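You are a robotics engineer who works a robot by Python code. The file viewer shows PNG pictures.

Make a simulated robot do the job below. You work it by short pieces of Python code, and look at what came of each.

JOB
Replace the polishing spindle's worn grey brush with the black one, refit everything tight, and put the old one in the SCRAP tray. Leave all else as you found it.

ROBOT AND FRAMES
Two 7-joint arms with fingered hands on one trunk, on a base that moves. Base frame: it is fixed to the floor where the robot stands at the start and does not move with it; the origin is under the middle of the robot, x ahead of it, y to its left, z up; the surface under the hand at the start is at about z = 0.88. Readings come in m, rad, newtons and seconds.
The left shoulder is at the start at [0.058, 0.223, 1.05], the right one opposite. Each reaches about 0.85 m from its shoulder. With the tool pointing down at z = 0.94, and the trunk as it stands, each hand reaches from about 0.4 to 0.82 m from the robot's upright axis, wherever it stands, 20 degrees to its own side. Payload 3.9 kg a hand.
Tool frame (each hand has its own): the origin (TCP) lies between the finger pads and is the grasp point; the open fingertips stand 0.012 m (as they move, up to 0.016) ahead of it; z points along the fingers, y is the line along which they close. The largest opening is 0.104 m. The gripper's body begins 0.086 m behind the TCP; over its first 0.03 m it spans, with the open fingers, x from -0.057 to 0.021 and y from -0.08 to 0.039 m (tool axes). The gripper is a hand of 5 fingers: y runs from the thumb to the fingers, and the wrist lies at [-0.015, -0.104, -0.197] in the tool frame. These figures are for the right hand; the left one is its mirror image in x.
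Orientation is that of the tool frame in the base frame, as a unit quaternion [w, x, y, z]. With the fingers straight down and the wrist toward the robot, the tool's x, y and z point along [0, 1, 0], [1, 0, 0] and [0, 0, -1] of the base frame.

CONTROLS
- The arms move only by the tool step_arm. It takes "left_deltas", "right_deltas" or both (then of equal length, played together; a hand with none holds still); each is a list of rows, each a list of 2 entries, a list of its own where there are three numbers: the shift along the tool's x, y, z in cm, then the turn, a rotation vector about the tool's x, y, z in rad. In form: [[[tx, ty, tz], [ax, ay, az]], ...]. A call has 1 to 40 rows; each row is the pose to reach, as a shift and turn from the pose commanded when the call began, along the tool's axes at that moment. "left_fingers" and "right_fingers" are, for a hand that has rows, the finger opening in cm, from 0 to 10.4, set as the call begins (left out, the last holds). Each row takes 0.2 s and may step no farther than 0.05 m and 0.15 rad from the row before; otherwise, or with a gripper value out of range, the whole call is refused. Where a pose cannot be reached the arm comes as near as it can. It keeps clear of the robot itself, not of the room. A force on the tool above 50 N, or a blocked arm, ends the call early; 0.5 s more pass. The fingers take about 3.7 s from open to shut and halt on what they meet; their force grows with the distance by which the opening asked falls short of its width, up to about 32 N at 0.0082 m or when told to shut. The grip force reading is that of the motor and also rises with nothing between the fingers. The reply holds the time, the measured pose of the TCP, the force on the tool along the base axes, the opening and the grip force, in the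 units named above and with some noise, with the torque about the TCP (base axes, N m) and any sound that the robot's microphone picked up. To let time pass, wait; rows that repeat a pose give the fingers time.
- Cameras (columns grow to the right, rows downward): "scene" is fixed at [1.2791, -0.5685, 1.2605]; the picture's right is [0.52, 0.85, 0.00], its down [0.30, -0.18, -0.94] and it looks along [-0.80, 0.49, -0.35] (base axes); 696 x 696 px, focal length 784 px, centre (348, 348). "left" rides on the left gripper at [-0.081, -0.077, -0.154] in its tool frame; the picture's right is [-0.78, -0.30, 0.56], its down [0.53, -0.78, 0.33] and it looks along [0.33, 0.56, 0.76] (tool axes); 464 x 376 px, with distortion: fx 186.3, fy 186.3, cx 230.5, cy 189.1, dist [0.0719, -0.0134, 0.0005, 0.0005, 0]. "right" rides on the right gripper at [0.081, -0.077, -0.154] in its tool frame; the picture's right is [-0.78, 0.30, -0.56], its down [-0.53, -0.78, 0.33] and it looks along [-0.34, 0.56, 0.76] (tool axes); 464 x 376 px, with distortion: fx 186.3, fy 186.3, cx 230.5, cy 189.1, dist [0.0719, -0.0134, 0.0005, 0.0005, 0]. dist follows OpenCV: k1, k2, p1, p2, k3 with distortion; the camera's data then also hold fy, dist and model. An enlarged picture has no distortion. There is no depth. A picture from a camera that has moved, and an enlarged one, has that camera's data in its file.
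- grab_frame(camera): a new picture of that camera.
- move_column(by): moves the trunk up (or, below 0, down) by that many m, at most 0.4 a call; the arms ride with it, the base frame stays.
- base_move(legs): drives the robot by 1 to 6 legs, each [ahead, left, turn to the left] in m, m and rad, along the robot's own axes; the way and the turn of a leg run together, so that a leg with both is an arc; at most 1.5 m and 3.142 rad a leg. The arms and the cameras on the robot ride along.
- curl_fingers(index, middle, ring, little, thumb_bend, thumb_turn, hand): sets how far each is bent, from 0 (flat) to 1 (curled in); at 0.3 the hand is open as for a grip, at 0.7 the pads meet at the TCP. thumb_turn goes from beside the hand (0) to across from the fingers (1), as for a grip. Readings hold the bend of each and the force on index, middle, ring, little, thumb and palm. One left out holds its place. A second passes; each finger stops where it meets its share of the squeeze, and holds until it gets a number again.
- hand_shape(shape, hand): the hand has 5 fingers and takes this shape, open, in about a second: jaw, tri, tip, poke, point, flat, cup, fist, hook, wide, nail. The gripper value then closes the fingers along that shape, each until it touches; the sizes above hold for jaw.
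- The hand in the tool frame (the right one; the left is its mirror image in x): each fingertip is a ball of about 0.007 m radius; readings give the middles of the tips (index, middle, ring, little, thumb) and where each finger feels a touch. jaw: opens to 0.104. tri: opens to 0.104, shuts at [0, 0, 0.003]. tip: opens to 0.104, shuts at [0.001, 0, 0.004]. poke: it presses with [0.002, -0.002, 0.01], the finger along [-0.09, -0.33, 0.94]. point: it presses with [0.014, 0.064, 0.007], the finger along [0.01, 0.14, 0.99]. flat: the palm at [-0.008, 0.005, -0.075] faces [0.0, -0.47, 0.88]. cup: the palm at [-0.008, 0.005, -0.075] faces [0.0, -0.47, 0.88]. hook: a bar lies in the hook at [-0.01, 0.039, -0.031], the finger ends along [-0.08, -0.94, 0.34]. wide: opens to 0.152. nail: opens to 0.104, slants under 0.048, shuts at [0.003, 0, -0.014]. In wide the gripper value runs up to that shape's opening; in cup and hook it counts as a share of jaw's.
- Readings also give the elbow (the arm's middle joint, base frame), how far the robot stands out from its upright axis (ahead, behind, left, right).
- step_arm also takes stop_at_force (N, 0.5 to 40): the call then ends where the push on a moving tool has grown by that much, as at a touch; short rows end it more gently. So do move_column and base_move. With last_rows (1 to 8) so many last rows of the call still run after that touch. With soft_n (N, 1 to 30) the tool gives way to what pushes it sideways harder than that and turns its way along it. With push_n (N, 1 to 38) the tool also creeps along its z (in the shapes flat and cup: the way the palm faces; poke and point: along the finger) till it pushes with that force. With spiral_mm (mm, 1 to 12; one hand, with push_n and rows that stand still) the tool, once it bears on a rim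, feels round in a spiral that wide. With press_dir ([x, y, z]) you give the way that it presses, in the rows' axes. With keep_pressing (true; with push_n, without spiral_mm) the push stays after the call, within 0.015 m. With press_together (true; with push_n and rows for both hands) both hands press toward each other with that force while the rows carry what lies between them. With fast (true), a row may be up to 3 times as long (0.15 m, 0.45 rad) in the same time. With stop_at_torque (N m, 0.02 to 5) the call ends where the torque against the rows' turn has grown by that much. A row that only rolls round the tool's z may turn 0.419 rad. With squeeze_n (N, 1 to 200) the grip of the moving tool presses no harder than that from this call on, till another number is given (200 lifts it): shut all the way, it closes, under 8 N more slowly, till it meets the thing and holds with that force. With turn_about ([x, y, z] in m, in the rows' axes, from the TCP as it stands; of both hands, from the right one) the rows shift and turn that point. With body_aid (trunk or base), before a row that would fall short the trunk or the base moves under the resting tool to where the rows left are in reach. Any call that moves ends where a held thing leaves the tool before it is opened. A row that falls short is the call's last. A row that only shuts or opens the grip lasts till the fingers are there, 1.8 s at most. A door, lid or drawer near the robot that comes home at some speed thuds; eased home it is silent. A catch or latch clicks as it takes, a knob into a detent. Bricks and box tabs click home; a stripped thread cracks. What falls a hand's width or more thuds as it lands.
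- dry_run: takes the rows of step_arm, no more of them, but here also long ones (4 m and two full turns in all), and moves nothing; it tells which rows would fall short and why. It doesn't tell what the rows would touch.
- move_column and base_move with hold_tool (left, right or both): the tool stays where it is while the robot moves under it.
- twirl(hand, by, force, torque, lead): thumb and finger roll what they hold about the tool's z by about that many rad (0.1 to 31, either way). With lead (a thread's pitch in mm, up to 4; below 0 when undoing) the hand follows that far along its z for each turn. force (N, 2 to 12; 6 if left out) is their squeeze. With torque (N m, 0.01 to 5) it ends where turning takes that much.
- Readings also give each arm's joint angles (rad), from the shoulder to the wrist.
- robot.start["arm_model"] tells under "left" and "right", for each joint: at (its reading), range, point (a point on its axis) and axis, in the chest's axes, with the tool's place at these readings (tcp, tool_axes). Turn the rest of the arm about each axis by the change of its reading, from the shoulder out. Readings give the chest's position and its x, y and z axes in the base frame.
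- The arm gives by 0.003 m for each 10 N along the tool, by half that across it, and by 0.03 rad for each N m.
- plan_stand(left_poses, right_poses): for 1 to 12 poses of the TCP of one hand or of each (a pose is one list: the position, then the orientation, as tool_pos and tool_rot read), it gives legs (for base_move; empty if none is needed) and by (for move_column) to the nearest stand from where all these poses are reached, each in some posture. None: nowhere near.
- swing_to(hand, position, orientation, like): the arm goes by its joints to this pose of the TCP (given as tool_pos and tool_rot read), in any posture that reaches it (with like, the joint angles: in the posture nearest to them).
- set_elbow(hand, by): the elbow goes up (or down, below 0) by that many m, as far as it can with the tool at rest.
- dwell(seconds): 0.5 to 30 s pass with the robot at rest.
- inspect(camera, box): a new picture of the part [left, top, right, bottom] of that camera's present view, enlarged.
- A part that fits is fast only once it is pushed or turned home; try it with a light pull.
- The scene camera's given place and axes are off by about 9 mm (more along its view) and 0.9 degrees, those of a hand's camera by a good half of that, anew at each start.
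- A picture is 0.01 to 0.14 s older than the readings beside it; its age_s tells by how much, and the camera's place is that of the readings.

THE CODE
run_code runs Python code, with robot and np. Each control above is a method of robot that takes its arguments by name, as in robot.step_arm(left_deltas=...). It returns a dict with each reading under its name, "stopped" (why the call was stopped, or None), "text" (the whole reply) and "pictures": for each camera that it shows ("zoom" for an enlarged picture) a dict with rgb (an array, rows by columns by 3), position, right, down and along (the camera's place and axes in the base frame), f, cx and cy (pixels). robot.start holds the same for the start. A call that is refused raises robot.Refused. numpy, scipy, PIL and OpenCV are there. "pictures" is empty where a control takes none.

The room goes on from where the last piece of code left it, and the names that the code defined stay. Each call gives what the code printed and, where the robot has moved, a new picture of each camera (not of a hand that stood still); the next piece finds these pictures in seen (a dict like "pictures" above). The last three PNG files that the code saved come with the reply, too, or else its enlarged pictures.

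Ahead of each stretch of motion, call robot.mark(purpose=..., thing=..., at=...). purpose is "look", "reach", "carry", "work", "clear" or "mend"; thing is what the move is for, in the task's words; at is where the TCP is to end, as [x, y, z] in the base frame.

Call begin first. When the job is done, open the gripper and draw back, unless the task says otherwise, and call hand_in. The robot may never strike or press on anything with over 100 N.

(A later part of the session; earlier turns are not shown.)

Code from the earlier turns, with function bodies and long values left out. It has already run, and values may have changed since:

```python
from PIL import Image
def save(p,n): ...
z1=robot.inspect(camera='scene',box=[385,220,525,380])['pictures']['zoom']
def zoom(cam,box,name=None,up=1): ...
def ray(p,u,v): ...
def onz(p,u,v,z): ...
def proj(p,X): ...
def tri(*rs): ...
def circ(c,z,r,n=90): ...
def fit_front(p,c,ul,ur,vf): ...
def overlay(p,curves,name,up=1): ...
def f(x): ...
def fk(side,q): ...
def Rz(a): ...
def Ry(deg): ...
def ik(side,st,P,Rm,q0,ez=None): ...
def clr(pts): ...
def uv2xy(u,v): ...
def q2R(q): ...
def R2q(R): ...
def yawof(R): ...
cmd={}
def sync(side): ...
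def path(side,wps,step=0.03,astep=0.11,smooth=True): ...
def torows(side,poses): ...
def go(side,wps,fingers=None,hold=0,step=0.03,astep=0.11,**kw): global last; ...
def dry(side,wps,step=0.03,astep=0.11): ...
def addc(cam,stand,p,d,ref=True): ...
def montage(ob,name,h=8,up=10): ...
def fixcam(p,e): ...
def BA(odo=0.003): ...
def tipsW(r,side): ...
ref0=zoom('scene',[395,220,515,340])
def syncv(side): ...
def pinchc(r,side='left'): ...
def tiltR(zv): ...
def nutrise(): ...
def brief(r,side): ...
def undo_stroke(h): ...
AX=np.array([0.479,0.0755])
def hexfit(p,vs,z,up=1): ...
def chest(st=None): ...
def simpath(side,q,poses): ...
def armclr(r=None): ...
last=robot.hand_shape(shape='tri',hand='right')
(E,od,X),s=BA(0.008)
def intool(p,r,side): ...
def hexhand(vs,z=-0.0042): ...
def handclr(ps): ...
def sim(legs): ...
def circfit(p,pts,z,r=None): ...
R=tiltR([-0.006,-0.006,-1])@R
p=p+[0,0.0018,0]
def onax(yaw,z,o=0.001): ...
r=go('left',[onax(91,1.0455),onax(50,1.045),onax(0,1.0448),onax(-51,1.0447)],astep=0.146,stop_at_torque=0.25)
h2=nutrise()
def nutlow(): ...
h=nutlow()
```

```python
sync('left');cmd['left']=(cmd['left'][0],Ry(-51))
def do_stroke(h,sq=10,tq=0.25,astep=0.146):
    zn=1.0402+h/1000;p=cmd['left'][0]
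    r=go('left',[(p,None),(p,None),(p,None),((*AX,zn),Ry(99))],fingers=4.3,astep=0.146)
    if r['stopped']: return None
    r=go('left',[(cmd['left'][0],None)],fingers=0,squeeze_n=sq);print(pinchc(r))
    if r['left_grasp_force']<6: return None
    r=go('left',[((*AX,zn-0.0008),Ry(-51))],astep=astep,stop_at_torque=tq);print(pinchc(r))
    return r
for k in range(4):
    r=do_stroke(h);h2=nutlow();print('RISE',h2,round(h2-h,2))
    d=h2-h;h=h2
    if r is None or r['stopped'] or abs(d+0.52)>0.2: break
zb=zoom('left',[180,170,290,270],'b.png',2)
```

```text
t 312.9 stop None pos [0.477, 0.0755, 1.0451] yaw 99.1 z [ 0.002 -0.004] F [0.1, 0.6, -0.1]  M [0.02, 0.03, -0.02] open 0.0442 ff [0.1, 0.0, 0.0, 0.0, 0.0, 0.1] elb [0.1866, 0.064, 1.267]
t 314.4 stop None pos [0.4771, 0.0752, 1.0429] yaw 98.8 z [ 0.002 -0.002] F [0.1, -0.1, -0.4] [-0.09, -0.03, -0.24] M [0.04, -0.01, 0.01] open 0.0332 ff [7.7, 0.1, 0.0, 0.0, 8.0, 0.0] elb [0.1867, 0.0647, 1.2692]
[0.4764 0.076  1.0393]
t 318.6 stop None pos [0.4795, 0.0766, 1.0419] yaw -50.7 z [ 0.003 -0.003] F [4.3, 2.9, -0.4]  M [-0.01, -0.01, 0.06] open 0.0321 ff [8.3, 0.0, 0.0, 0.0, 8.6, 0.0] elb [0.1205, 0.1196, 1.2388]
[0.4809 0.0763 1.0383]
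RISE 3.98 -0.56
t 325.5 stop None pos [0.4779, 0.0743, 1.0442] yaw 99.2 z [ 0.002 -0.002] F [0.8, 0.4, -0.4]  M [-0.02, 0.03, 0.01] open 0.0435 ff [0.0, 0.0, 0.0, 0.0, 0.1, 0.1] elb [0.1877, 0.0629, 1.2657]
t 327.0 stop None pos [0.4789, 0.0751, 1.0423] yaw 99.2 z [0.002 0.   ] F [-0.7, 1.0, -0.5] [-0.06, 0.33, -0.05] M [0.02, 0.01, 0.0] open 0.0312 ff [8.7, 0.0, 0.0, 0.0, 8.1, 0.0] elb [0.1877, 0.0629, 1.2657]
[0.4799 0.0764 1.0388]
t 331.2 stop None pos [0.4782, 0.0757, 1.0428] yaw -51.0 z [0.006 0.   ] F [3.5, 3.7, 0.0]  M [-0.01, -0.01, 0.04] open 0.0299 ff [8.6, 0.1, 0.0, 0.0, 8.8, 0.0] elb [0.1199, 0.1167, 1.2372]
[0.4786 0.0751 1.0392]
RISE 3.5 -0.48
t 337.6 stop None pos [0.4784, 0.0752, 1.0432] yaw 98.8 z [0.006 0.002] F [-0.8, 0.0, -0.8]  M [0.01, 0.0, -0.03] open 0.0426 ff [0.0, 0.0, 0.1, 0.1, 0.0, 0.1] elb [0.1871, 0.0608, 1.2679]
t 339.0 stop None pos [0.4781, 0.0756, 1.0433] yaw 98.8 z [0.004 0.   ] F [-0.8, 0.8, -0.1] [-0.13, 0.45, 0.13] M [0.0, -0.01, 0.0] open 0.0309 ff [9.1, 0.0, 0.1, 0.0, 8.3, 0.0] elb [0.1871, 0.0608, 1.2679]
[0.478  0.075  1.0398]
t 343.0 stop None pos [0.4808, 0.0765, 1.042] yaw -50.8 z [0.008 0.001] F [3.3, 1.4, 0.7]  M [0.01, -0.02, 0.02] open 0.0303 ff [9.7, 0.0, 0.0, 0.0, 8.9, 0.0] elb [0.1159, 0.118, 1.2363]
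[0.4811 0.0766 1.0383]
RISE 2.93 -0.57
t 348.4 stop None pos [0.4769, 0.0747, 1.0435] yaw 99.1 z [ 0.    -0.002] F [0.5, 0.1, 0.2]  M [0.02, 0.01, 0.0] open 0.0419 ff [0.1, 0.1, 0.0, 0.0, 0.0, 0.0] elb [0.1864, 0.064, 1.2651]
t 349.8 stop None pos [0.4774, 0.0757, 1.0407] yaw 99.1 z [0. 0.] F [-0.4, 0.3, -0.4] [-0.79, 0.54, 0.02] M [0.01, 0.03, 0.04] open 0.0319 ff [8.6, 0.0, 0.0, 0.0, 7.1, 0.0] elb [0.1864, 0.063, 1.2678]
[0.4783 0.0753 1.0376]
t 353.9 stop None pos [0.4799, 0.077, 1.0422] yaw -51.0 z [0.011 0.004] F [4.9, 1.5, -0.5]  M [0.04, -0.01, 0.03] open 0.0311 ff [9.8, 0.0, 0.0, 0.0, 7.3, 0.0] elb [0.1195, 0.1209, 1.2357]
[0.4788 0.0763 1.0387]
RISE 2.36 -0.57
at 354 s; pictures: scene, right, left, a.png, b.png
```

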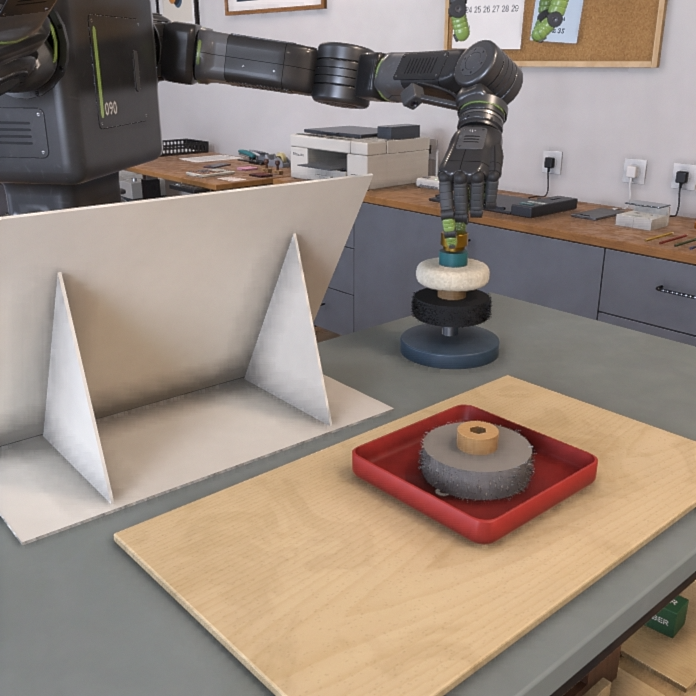

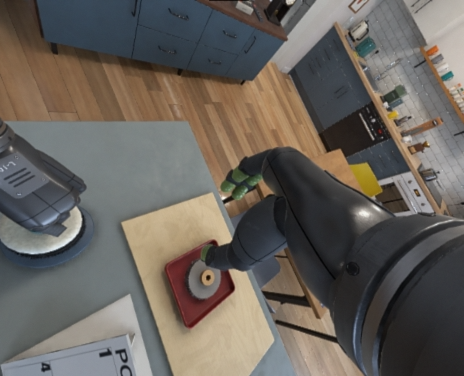

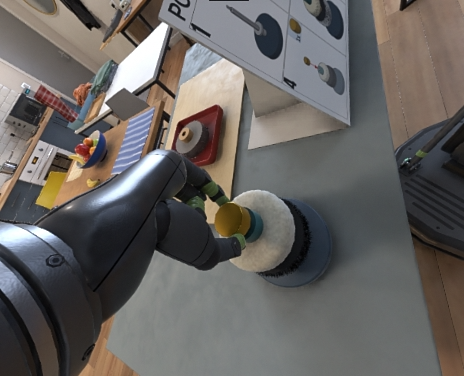

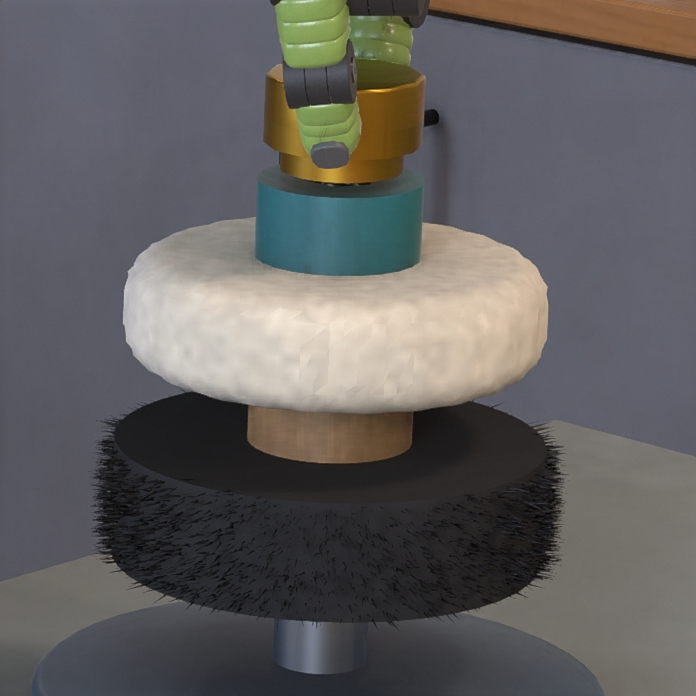

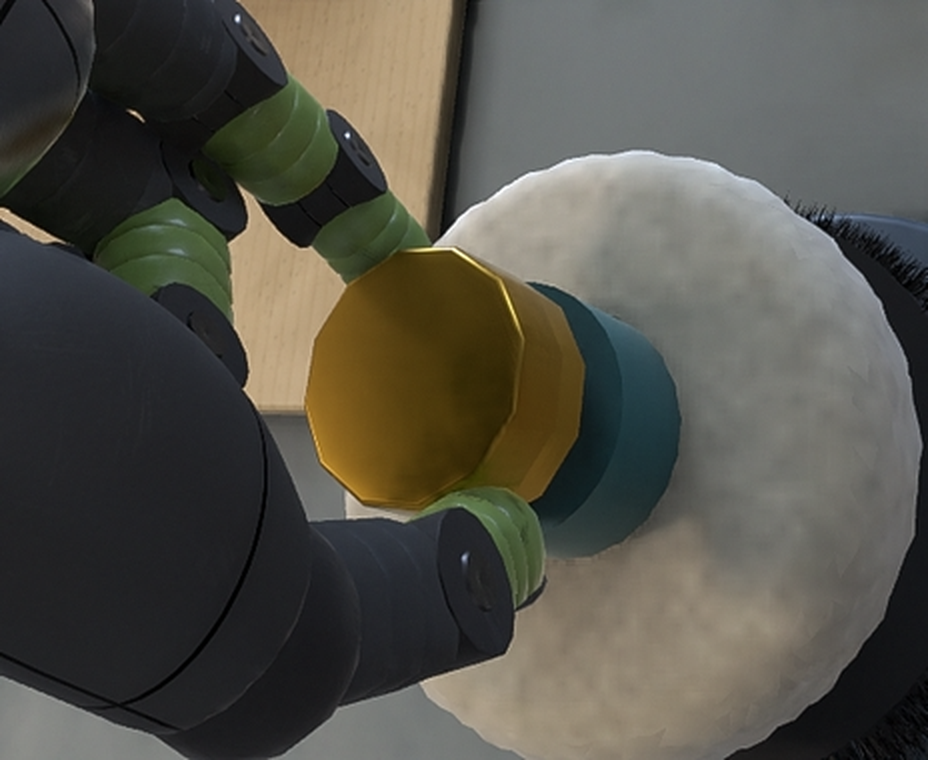

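```python
print(last['right_tool_pos'],last['chest position'],last['left_joint angles'])
cmd['left']=(cmd['left'][0]-[0.0012,0.0005,0.0003],cmd['left'][1])
for k in range(4):
    r=do_stroke(h);h2=nutlow();print('RISE',h2,round(h2-h,2))
    d=h2-h;h=h2
    if r is None or r['stopped'] or abs(d+0.52)>0.2: break
zb=zoom('left',[180,170,290,270],'b.png',2)
```

```text
[0.64, -0.0094, 1.2872] [0.0891, -0.3273, 1.2789] [1.421, 0.185, -1.4, 0.972, 1.922, -1.246, -1.068]
t 360.9 stop None pos [0.4807, 0.0766, 1.0413] yaw 99.1 z [0.002 0.006] F [-0.6, 0.2, 0.4]  M [0.01, -0.01, 0.0] open 0.0427 ff [0.0, 0.1, 0.0, 0.0, 0.0, 0.0] elb [0.1894, 0.0628, 1.2632]
t 362.3 stop None pos [0.4804, 0.0764, 1.0408] yaw 99.3 z [0.004 0.004] F [0.4, 0.9, 0.0] [-0.01, 0.4, 0.2] M [0.01, -0.01, 0.03] open 0.0321 ff [10.6, 0.1, 0.0, 0.0, 9.5, 0.0] elb [0.191, 0.0597, 1.2617]
[0.4809 0.0762 1.0374]
t 366.4 stop None pos [0.4775, 0.0749, 1.0418] yaw -51.0 z [0.008 0.003] F [1.1, -1.3, 0.2]  M [-0.04, 0.01, 0.05] open 0.0314 ff [8.7, 0.0, 0.1, 0.0, 7.5, 0.0] elb [0.1251, 0.1184, 1.2322]
[0.4771 0.0749 1.0386]
RISE 1.9 -0.46
t 372.0 stop None pos [0.479, 0.0749, 1.0405] yaw 99.2 z [0.004 0.002] F [-0.3, 0.3, 0.1]  M [-0.01, -0.02, 0.01] open 0.0418 ff [0.1, 0.1, 0.0, 0.1, 0.1, 0.0] elb [0.1899, 0.0615, 1.2723]
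t 373.3 stop None pos [0.4792, 0.075, 1.0402] yaw 98.8 z [0.002 0.002] F [-0.3, 0.9, -0.4] [0.25, 0.53, -0.07] M [0.03, 0.0, -0.04] open 0.0287 ff [10.0, 0.1, 0.0, 0.0, 9.0, 0.0] elb [0.1899, 0.0615, 1.2723]
[0.4798 0.0742 1.0365]
t 377.5 stop None pos [0.4788, 0.0759, 1.0407] yaw -51.1 z [0.002 0.001] F [0.9, 0.0, -0.6]  M [-0.05, -0.01, 0.01] open 0.0271 ff [10.3, 0.0, 0.0, 0.0, 9.0, 0.1] elb [0.1227, 0.1189, 1.2388]
[0.4796 0.0771 1.0373]
RISE 1.36 -0.54
t 383.0 stop None pos [0.4795, 0.0769, 1.0403] yaw 99.2 z [0.002 0.   ] F [0.5, 0.2, 0.5]  M [0.02, 0.02, -0.01] open 0.0426 ff [0.1, 0.0, 0.1, 0.0, 0.1, 0.0] elb [0.1905, 0.0609, 1.2713]
t 384.4 stop None pos [0.4795, 0.0768, 1.0402] yaw 99.2 z [0.002 0.002] F [-0.9, -0.6, 0.6] [0.1, 0.27, 0.13] M [0.01, 0.06, -0.02] open 0.0311 ff [8.5, 0.0, 0.1, 0.0, 8.3, 0.1] elb [0.1905, 0.0609, 1.2713]
[0.48   0.0767 1.0364]
t 388.6 stop None pos [0.479, 0.0765, 1.04] yaw -51.0 z [ 0.006 -0.004] F [0.0, -2.5, 0.6]  M [-0.02, 0.0, 0.03] open 0.0288 ff [9.9, 0.1, 0.1, 0.0, 8.0, 0.0] elb [0.1233, 0.1159, 1.2335]
[0.4796 0.0765 1.0365]
RISE 0.83 -0.53
t 394.1 stop None pos [0.4796, 0.0768, 1.0404] yaw 99.3 z [ 0.002 -0.004] F [-0.4, -0.1, -0.1]  M [0.0, -0.02, -0.03] open 0.0415 ff [0.0, 0.1, 0.0, 0.1, 0.0, 0.0] elb [0.1909, 0.061, 1.2681]
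t 395.4 stop None pos [0.4796, 0.0771, 1.0404] yaw 99.1 z [ 0.004 -0.004] F [0.4, 1.4, -0.4] [-0.32, 0.57, -0.06] M [0.03, 0.0, -0.03] open 0.0281 ff [10.4, 0.0, 0.1, 0.0, 8.8, 0.0] elb [0.1909, 0.061, 1.2681]
[0.4795 0.0769 1.0369]
t 399.5 stop None pos [0.4787, 0.0754, 1.0388] yaw -51.0 z [ 0.001 -0.002] F [-0.4, -2.5, 0.3]  M [-0.01, 0.03, 0.05] open 0.0292 ff [10.4, 0.0, 0.0, 0.0, 9.1, 0.0] elb [0.1256, 0.1143, 1.236]
[0.478  0.0762 1.0359]
RISE 0.31 -0.52
at 399 s; pictures: scene, right, a.png, b.png
```

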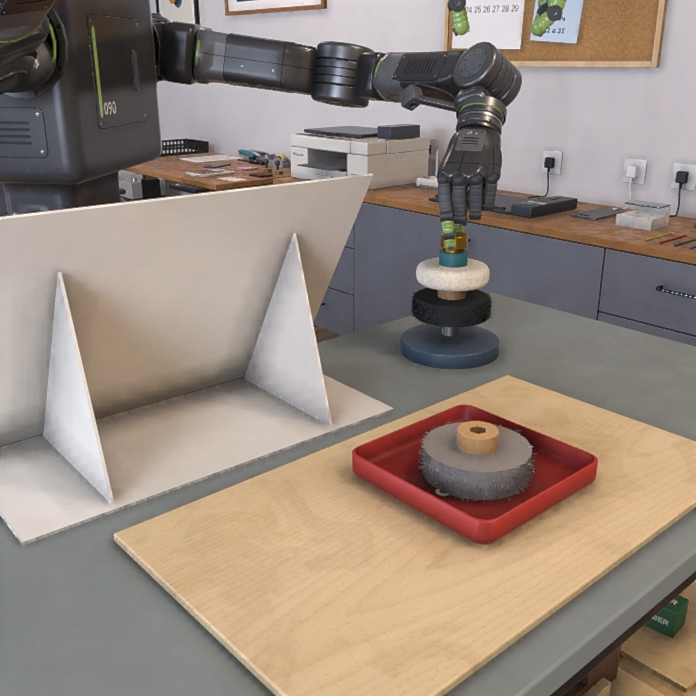

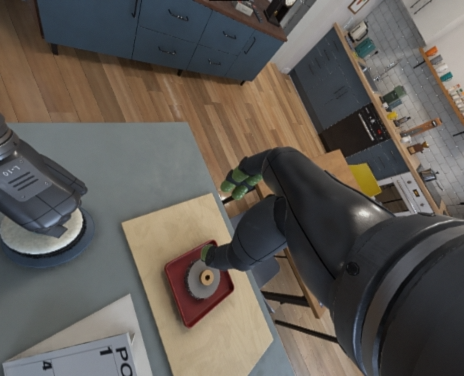

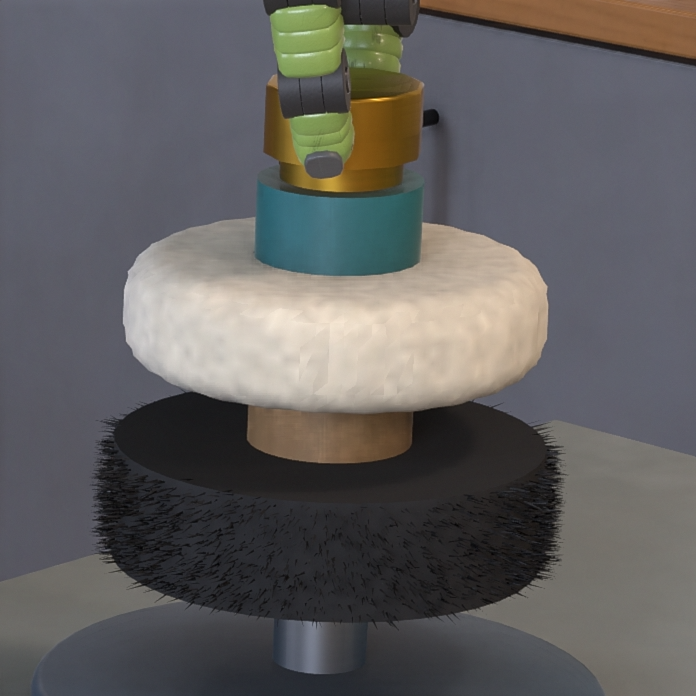

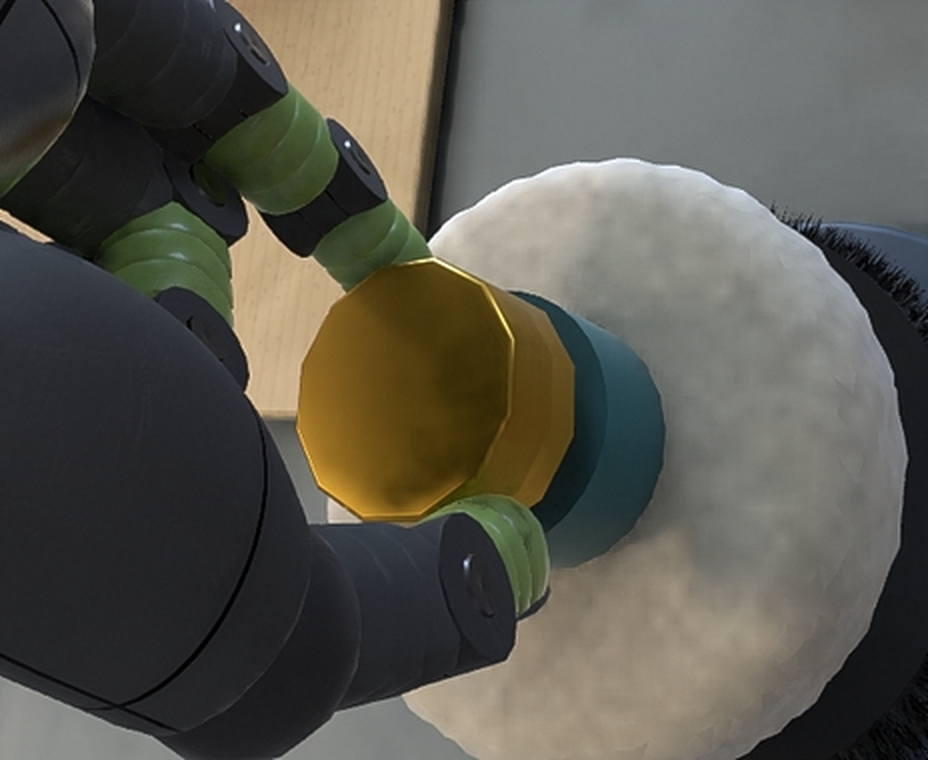

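```python
def nutang(p,vs,z=1.044):
    Vv=np.array([onz(fixcam(p,E['left']),u/2,v/2,z)[:2] for u,v in vs]);c=circfit(fixcam(p,E['left']),vs,z)[:2]
    a=np.arctan2(*(Vv-c)[:,::-1].T);m=np.degrees(np.angle(np.exp(12j*a).sum()))/12%30;print(c,(np.degrees(a)%30).round(1),m);return m
m=nutang(zb,[(433,258),(484,285),(513,341),(509,416),(365,519),(320,488),(297,429),(301,356)])
y0=90+(m+15)%30;print(y0)
y0=min(y0,108)
p=cmd['left'][0];zn=1.0407
r=go('left',[(p,None),(p,None),(p,None),((*AX,zn),Ry(y0))],fingers=4.3,astep=0.146)
r=go('left',[(cmd['left'][0],None)],fingers=0,squeeze_n=26);print(pinchc(r),r['left_grasp_force'])
ref1=zoom('scene',[395,220,515,340])
r=go('left',[((*AX,zn-0.0002),Ry(y0-50))]+[((*AX,zn-0.0004),Ry(y0-50-2.5*i)) for i in range(1,34)],astep=0.146,stop_at_torque=0.3)
print(nutlow(),r['left_fingertips'],r.get('left_touch'))
zb=zoom('left',[180,170,290,270],'b.png',2)
```

```text
[0.47783747 0.07680016] [ 0.6 28.7 28.5 27.7  1.2  1.9  0.5 27.1] 29.538314229351503
104.5383142293515
t 405.1 stop None pos [0.4801, 0.0753, 1.0399] yaw 104.8 z [0.006 0.003] F [0.7, 0.1, -0.8]  M [-0.01, 0.02, 0.0] open 0.0421 ff [0.0, 0.1, 0.1, 0.0, 0.1, 0.0] elb [0.1975, 0.0525, 1.2616]
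t 407.2 stop None pos [0.4785, 0.0756, 1.0403] yaw 104.5 z [0.003 0.004] F [-0.4, 0.5, 0.3] [-0.15, 0.8, 0.11] M [0.01, -0.02, -0.02] open 0.0252 ff [24.2, 0.0, 0.1, 0.1, 24.3, 0.0] elb [0.1957, 0.0505, 1.2613]
[0.4784 0.0748 1.0373] 25.3
t 415.3 stop None pos [0.4779, 0.0743, 1.0385] yaw -27.7 z [0.002 0.001] F [0.4, -2.5, -0.8]  M [-0.03, -0.03, 0.07] open 0.0256 ff [25.4, 0.1, 0.1, 0.0, 24.4, 0.0] elb [0.0894, 0.1394, 1.2406]
-0.07 [[0.0003, 0.0213, 0.0039], [0.0095, -0.0033, -0.059], [0.0253, -0.0037, -0.0665], [0.0368, -0.0061, -0.0702], [-0.0002, -0.0216, 0.002]] [[0.0, 0.0177, 0.004], None, None, None, [-0.0005, -0.0175, 0.0033]]
at 415 s; pictures: scene, left, a.png, b.png
```

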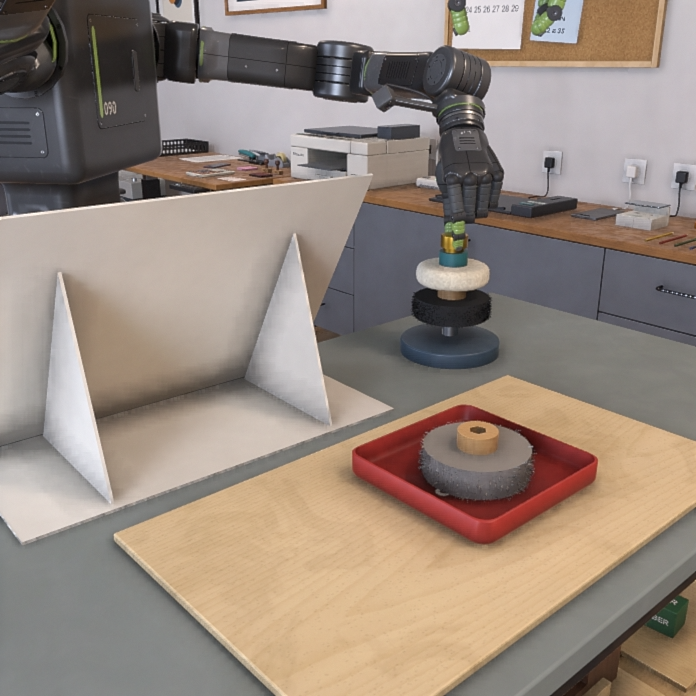

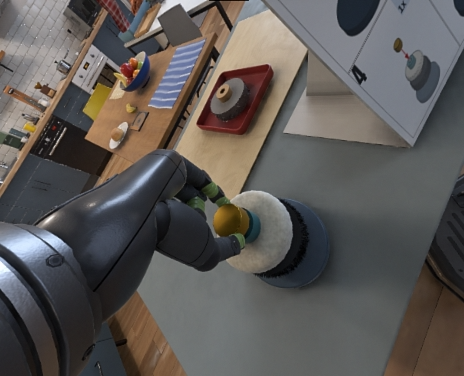

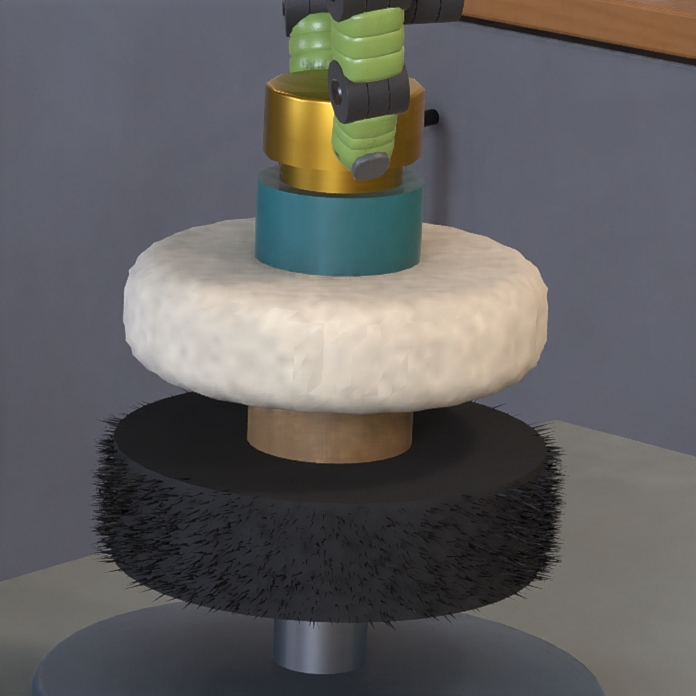

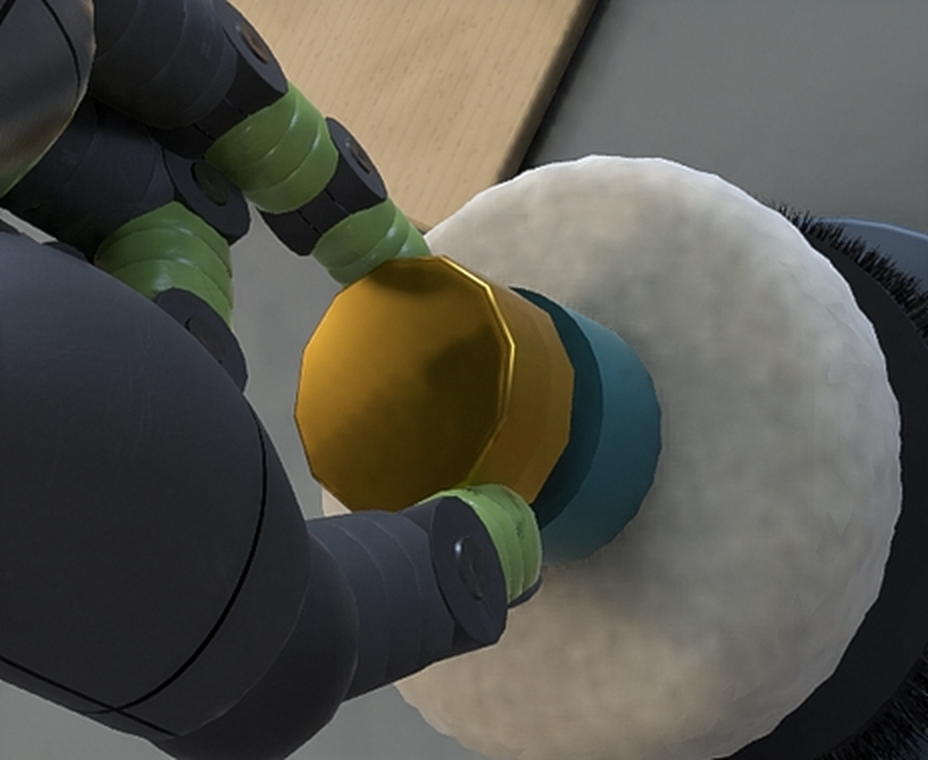

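```python
ref2=zoom('scene',[395,220,515,340])
r=go('left',[(cmd['left'][0]+[0,-0.0004,0],Ry(-68))],astep=0.035,stop_at_torque=0.3)
print(nutlow(),r['left_fingertips'],r.get('left_touch'))
za=zoom('scene',[395,220,515,340])
Image.fromarray(np.hstack([ref2['rgb'],za['rgb']])).save('a.png')
zb=zoom('left',[180,170,290,270],'b.png',2)
```

```text
t 419.5 stop None pos [0.4777, 0.0743, 1.0384] yaw -67.4 z [ 0.003 -0.004] F [2.5, -0.5, -0.7]  M [-0.01, -0.02, 0.24] open 0.025 ff [25.1, 0.0, 0.1, 0.0, 24.3, 0.0] elb [0.1563, 0.0889, 1.2381]
-0.2 [[0.0003, 0.0213, 0.0039], [0.0095, -0.0033, -0.059], [0.0253, -0.0037, -0.0665], [0.0368, -0.0061, -0.0702], [-0.0014, -0.0221, 0.0028]] [[0.0001, 0.0169, 0.0037], None, None, None, [-0.0003, -0.018, 0.0029]]
at 420 s; pictures: scene, left, a.png, b.png
```

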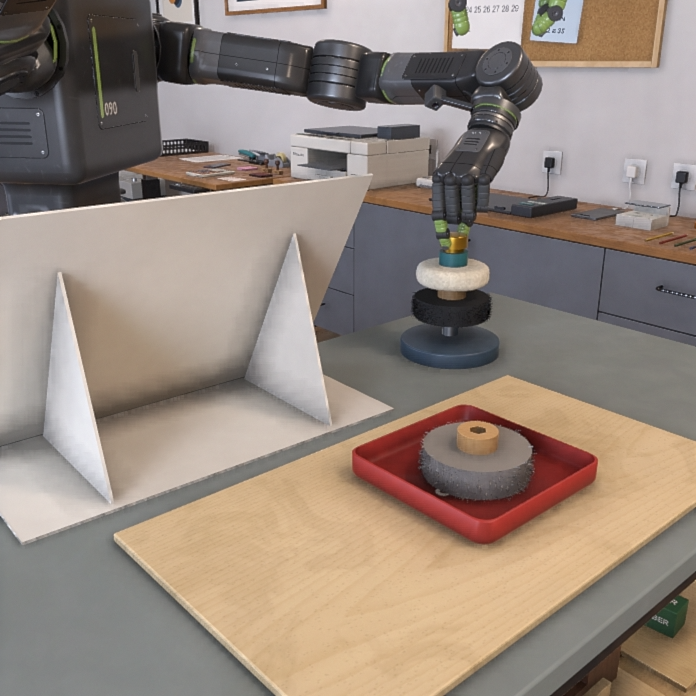

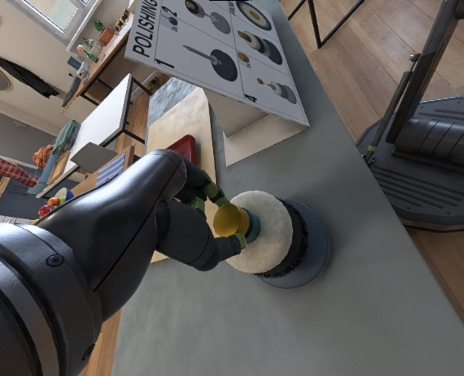

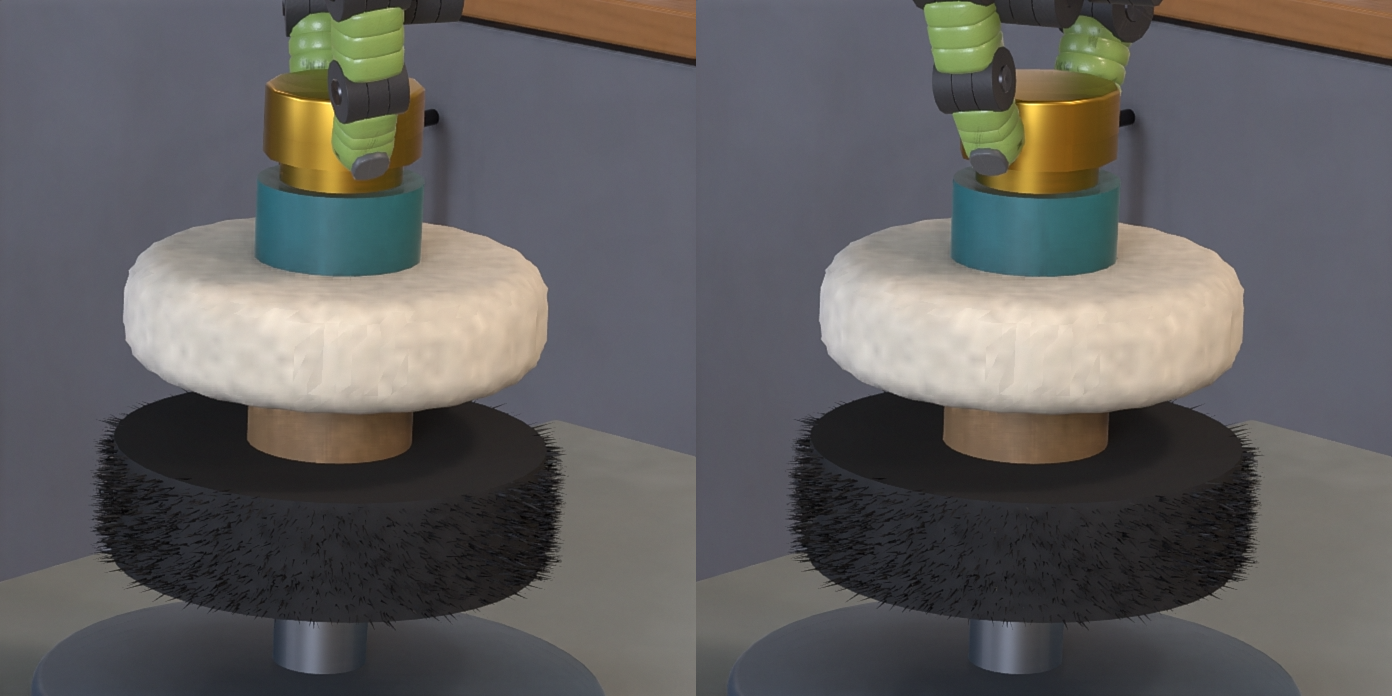

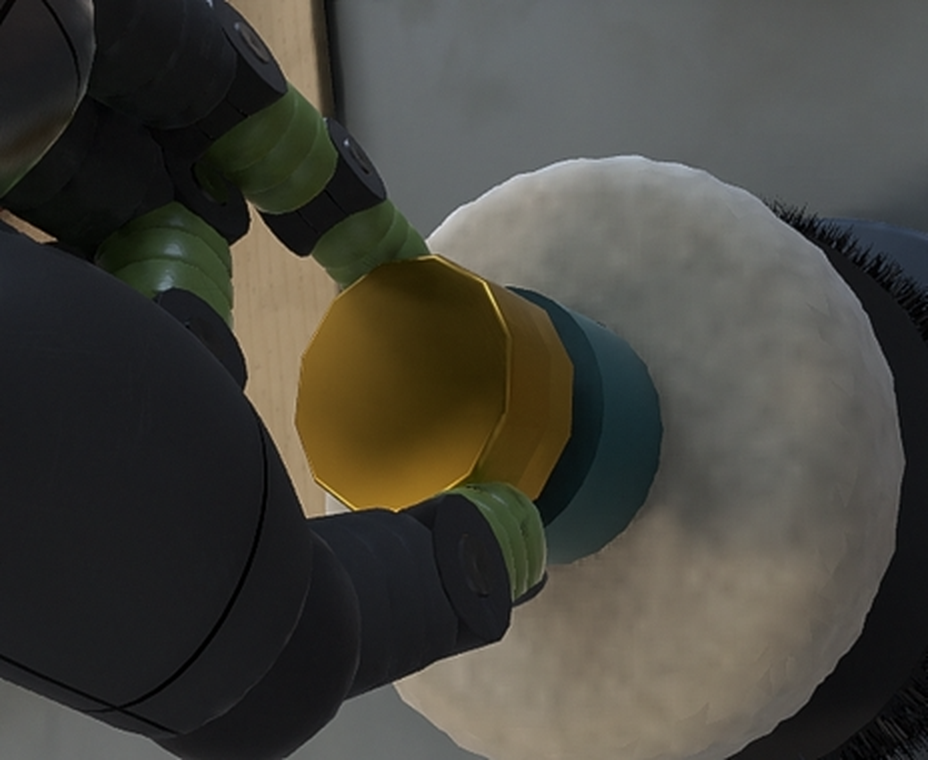

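```python
m=nutang(zb,[(434,254),(482,279),(509,336),(504,409),(473,476),(358,510),(314,479),(295,421),(301,352)])
y0=(m+15)%30
if y0<12: y0+=30
print(y0)
p=cmd['left'][0];pz=np.array([p[0],p[1],1.0412])
r=go('left',[(p,None),(p,None),(p,None),(p,None),(pz,Ry(y0))],fingers=4.3,astep=0.146)
r=go('left',[(cmd['left'][0],None)],fingers=0,squeeze_n=30);print(pinchc(r),r['left_grasp_force'])
r=go('left',[(pz-[0,0,0.0002],Ry(y0-68))],astep=0.03,stop_at_torque=0.45)
print(nutlow(),r['left_fingertips'],r.get('left_touch'))
za=zoom('scene',[395,220,515,340])
Image.fromarray(np.hstack([ref2['rgb'],za['rgb']])).save('a.png')
zb=zoom('left',[180,170,290,270],'b.png',2)
```

```text
[0.47777553 0.07603617] [12.6 12.8 12.6 11.8 12.2 11.5 12.2 12.4 10.6] 12.08668499410579
27.086684994105788
t 424.7 stop None pos [0.478, 0.0757, 1.04] yaw 27.2 z [0. 0.] F [0.2, 0.4, -0.1]  M [0.02, -0.01, 0.01] open 0.0426 ff [0.0, 0.0, 0.1, 0.0, 0.0, 0.1] elb [0.0956, 0.1391, 1.2828]
t 426.2 stop None pos [0.4776, 0.0756, 1.0399] yaw 27.1 z [-0.001 -0.002] F [-0.1, -0.8, -1.0] [-0.1, -0.02, -0.06] M [0.0, -0.01, -0.05] open 0.0277 ff [26.4, 0.1, 0.0, 0.0, 27.6, 0.0] elb [0.0956, 0.1391, 1.2828]
[0.4783 0.0767 1.0365] 29.6
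t 436.3 stop stopped in row 27 (left hand): the held thing left the tool; the commanded pose is now the measured one pos [0.4711, 0.0804, 1.0416] yaw -16.8 z [0.    0.003] F [-12.8, 0.6, 2.5]  M [0.04, -0.04, 0.01] open 0.0173 ff [0.1, 0.1, 0.0, 0.0, 21.2, 0.0] elb [0.0717, 0.1443, 1.2605]
    stopped in row 27 (left hand) : the held thing left the tool; the commanded pose is now the measured one
Traceback (most recent call last):
  File "code58", line 10, in <module>
    print(nutlow(),r['left_fingertips'],r.get('left_touch'))
          ~~~~~~^^
  File "code53", line 6, in nutlow
    i0=np.where(g>35)[0][-1];th=(g[i0-4]+g[i0+4])/2
       ~~~~~~~~~~~~~~~~~^^^^
IndexError: index -1 is out of bounds for axis 0 with size 0
at 436 s; pictures: scene, right, left, 247_zoom.png
```

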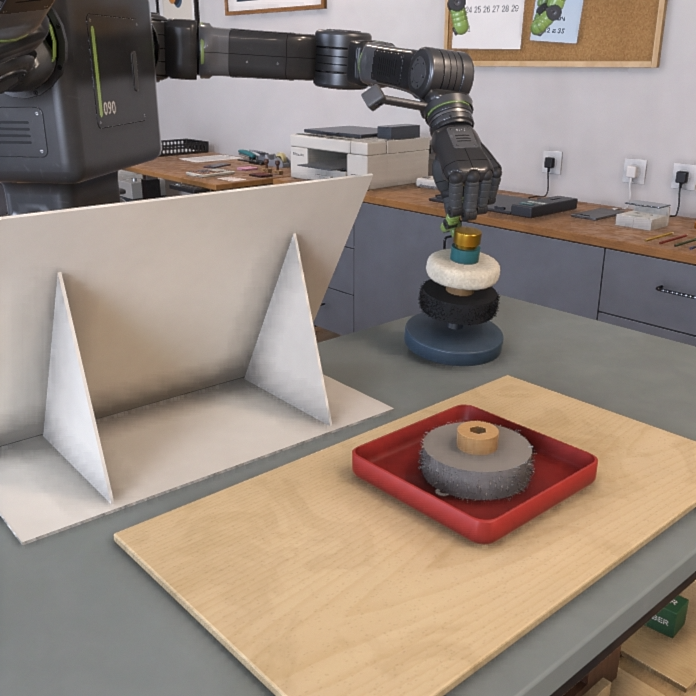

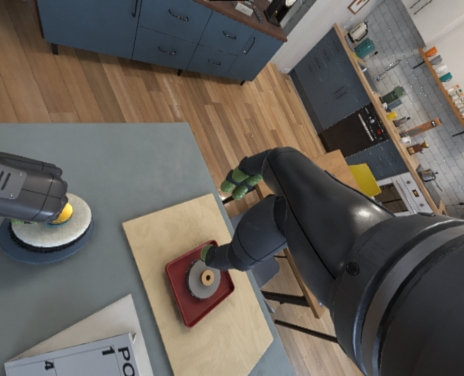

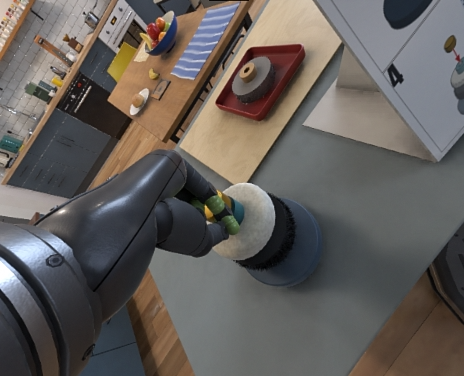

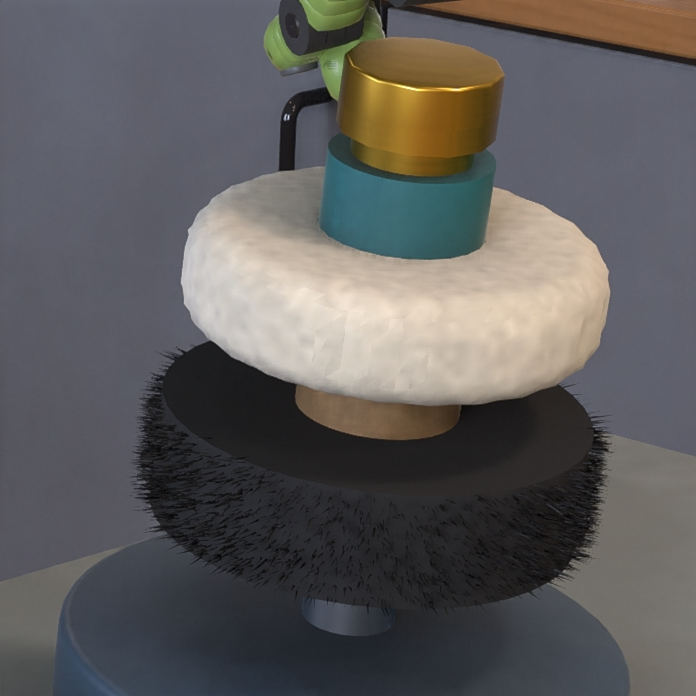

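```python
print(last['text'])
print(tipsW(last,'left').round(4))
za=zoom('scene',[370,190,550,370],'a.png')
zb=zoom('left',[180,170,290,270],'b.png',2)
zc=zoom('right',[0,170,110,275],'c.png',2)
sf=fixcam(zoom('scene',[395,220,515,340]),E['scene'])
print(tri(ray(sf,425,63),ray(fixcam(seen['right'],E['right']),60,211)))
```

```text
t: 436.3
left_tool_pos: [0.4711, 0.0804, 1.0416]
left_tool_rot: [-0.001, 0.803, 0.596, 0.001]
left_contact_force: [-12.8, 0.6, 2.5]
left_moment: [0.04, -0.04, 0.01]
left_opening: 0.0173
left_grasp_force: 29.9
left_shape: tip
left_bend: [0.78, 1.0, 1.0, 1.0, 0.75, 1.0]
left_finger forces: [0.1, 0.1, 0.0, 0.0, 21.2, 0.0]
left_fingertips: [[-0.0057, -0.0128, -0.0084], [0.0085, -0.0018, -0.0592], [0.025, -0.004, -0.0649], [0.0366, -0.0062, -0.0703], [0.0039, 0.0019, -0.0042]]
left_touch: [-, -, -, -, [0.003, 0.0008, -0.0065]]
left_joint angles: [1.51, 0.353, -1.606, 1.358, 1.642, -0.867, -0.195]
left_elbow: [0.0717, 0.1443, 1.2605]
right_tool_pos: [0.636, -0.0085, 1.2938]
right_tool_rot: [0.0, 0.34, 0.94, -0.003]
right_contact_force: [-0.7, -0.7, -0.4]
right_moment: [0.04, -0.02, 0.02]
right_opening: 0.0619
right_grasp_force: 0.1
right_shape: tri
right_bend: [0.46, 0.47, 0.95, 0.96, 0.46, 1.0]
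right_finger forces: [0.0, 0.0, 0.0, 0.0, 0.0, 0.1]
right_fingertips: [[0.0074, 0.0374, 0.0039], [-0.0076, 0.038, 0.0036], [-0.0248, -0.008, -0.0564], [-0.0365, -0.0086, -0.0612], [0.0002, -0.0387, 0.0033]]
right_joint angles: [2.103, 0.674, -1.73, 1.408, -1.613, 1.328, -2.409]
right_elbow: [0.5728, -0.3916, 1.4134]
left joints allow a turn about the tool's z of: [1.047, -2.618]
trunk travel left (down, up): [-0.394, -0.003]
robot x, y, heading: [0.1052, -0.307, 0.86]
stands out: [0.643, 0.298, 0.386, 0.483]
chest position: [0.0832, -0.328, 1.2791]
chest axes: [[0.6512, 0.7589, -0.0005], [-0.7589, 0.6512, -0.0012], [-0.0006, 0.0011, 1.0]]
stopped in row 27 (left hand): the held thing left the tool; the commanded pose is now the measured one
[[0.4572 0.0786 1.05  ]
 [0.4718 0.0889 1.1008]
 [0.4745 0.1053 1.1066]
 [0.4757 0.117  1.112 ]
 [0.474  0.0836 1.0458]]
(array([0.49938872, 0.08057031, 1.05176072]), [np.float64(0.00023469289325522177), np.float64(0.0002346928932553268)])
at 439 s; pictures: a.png, b.png, c.png
```

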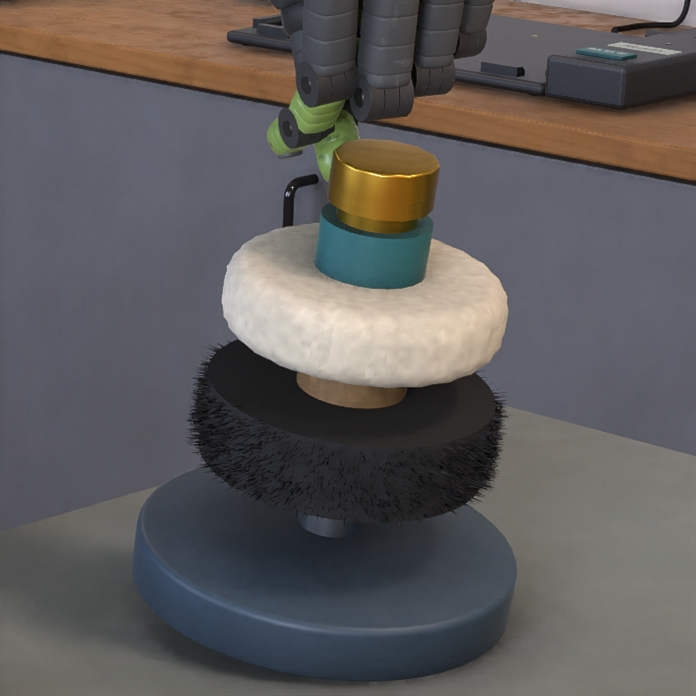

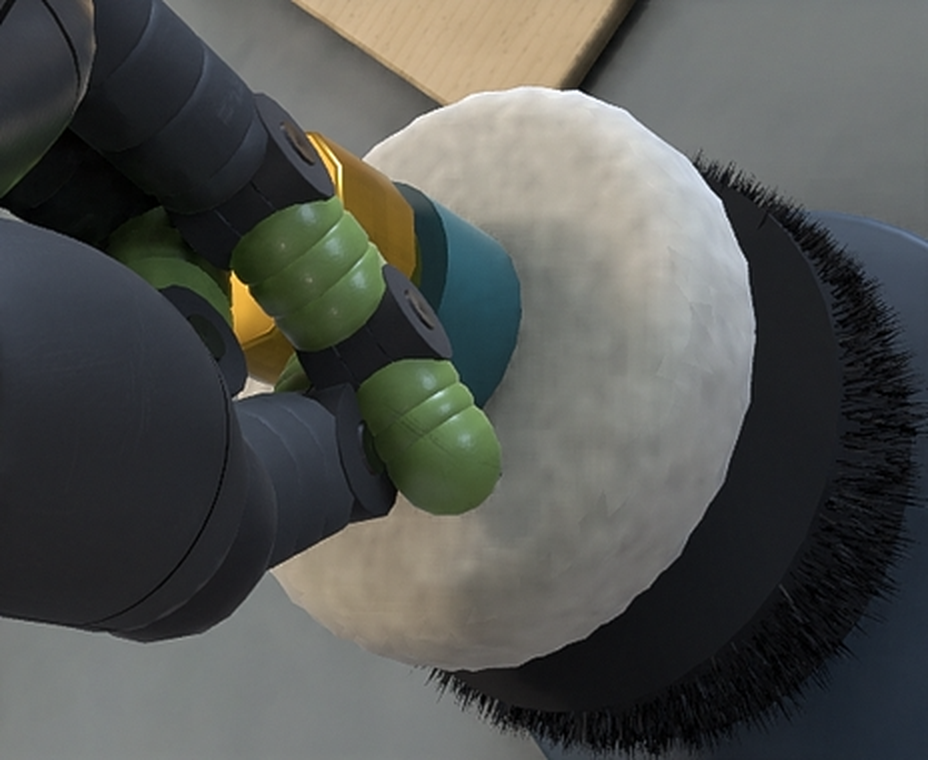

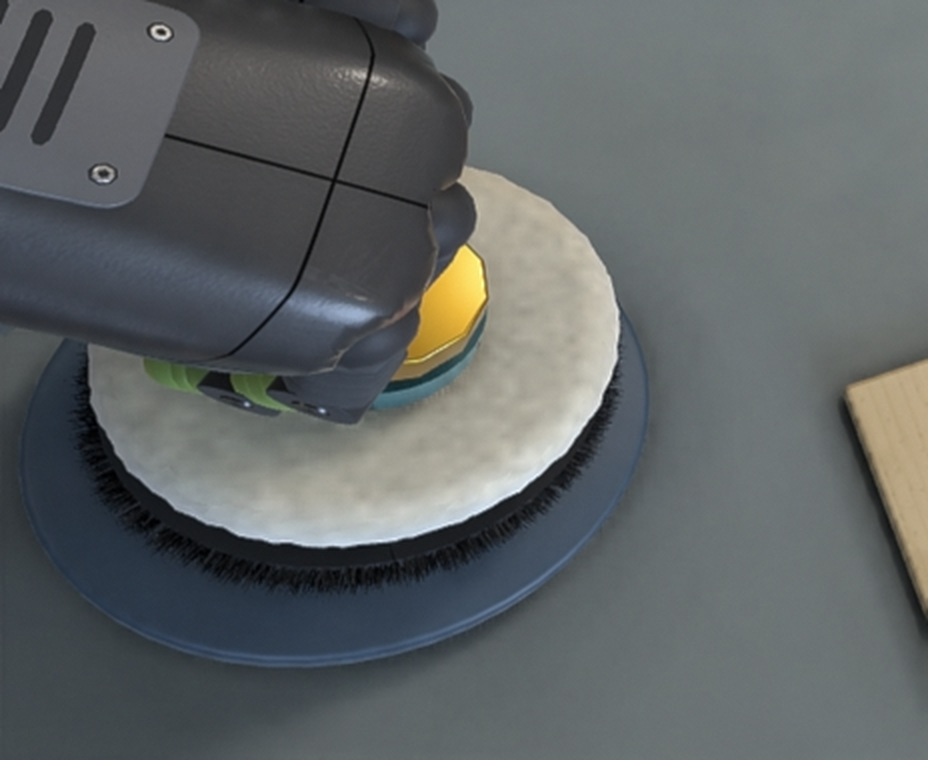

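```python
sync('left');p=cmd['left'][0]
e=p+[-0.040,-0.004,-0.007]
robot.mark(purpose='mend',thing="polishing spindle",at=e.round(4).tolist())
r=go('left',[(p+[-0.024,-0.003,-0.007],None,0.0011),(e,None,0.0013)])
print(r['left_fingertips'],r['left_bend'],tipsW(r,'left')[[0,4]].round(4))
za=zoom('scene',[385,220,525,380])
Image.fromarray(np.hstack([z1['rgb'],za['rgb']])).save('a.png')
zb=zoom('left',[170,150,290,270],'b.png',2)
zc=zoom('right',[0,170,110,275],'c.png',2)
```

```text
t 447.0 stop None pos [0.4349, 0.0738, 1.0356] yaw -16.9 z [0.002 0.001] F [-0.7, 0.2, 0.8]  M [-0.02, 0.01, 0.02] open 0.0 ff [0.0, 0.0, 0.0, 0.1, 0.0, 0.1] elb [0.0377, 0.1609, 1.261]
[[-0.0042, 0.0042, 0.0036], [0.009, -0.003, -0.0509], [0.0249, -0.0064, -0.0592], [0.0361, -0.008, -0.0659], [0.003, -0.0033, 0.0025]] [0.7, 0.95, 0.98, 0.99, 0.7, 1.0] [[0.4377 0.0686 1.032 ]
 [0.4326 0.0776 1.0331]]
at 447 s; pictures: scene, left, a.png, b.png, c.png
```

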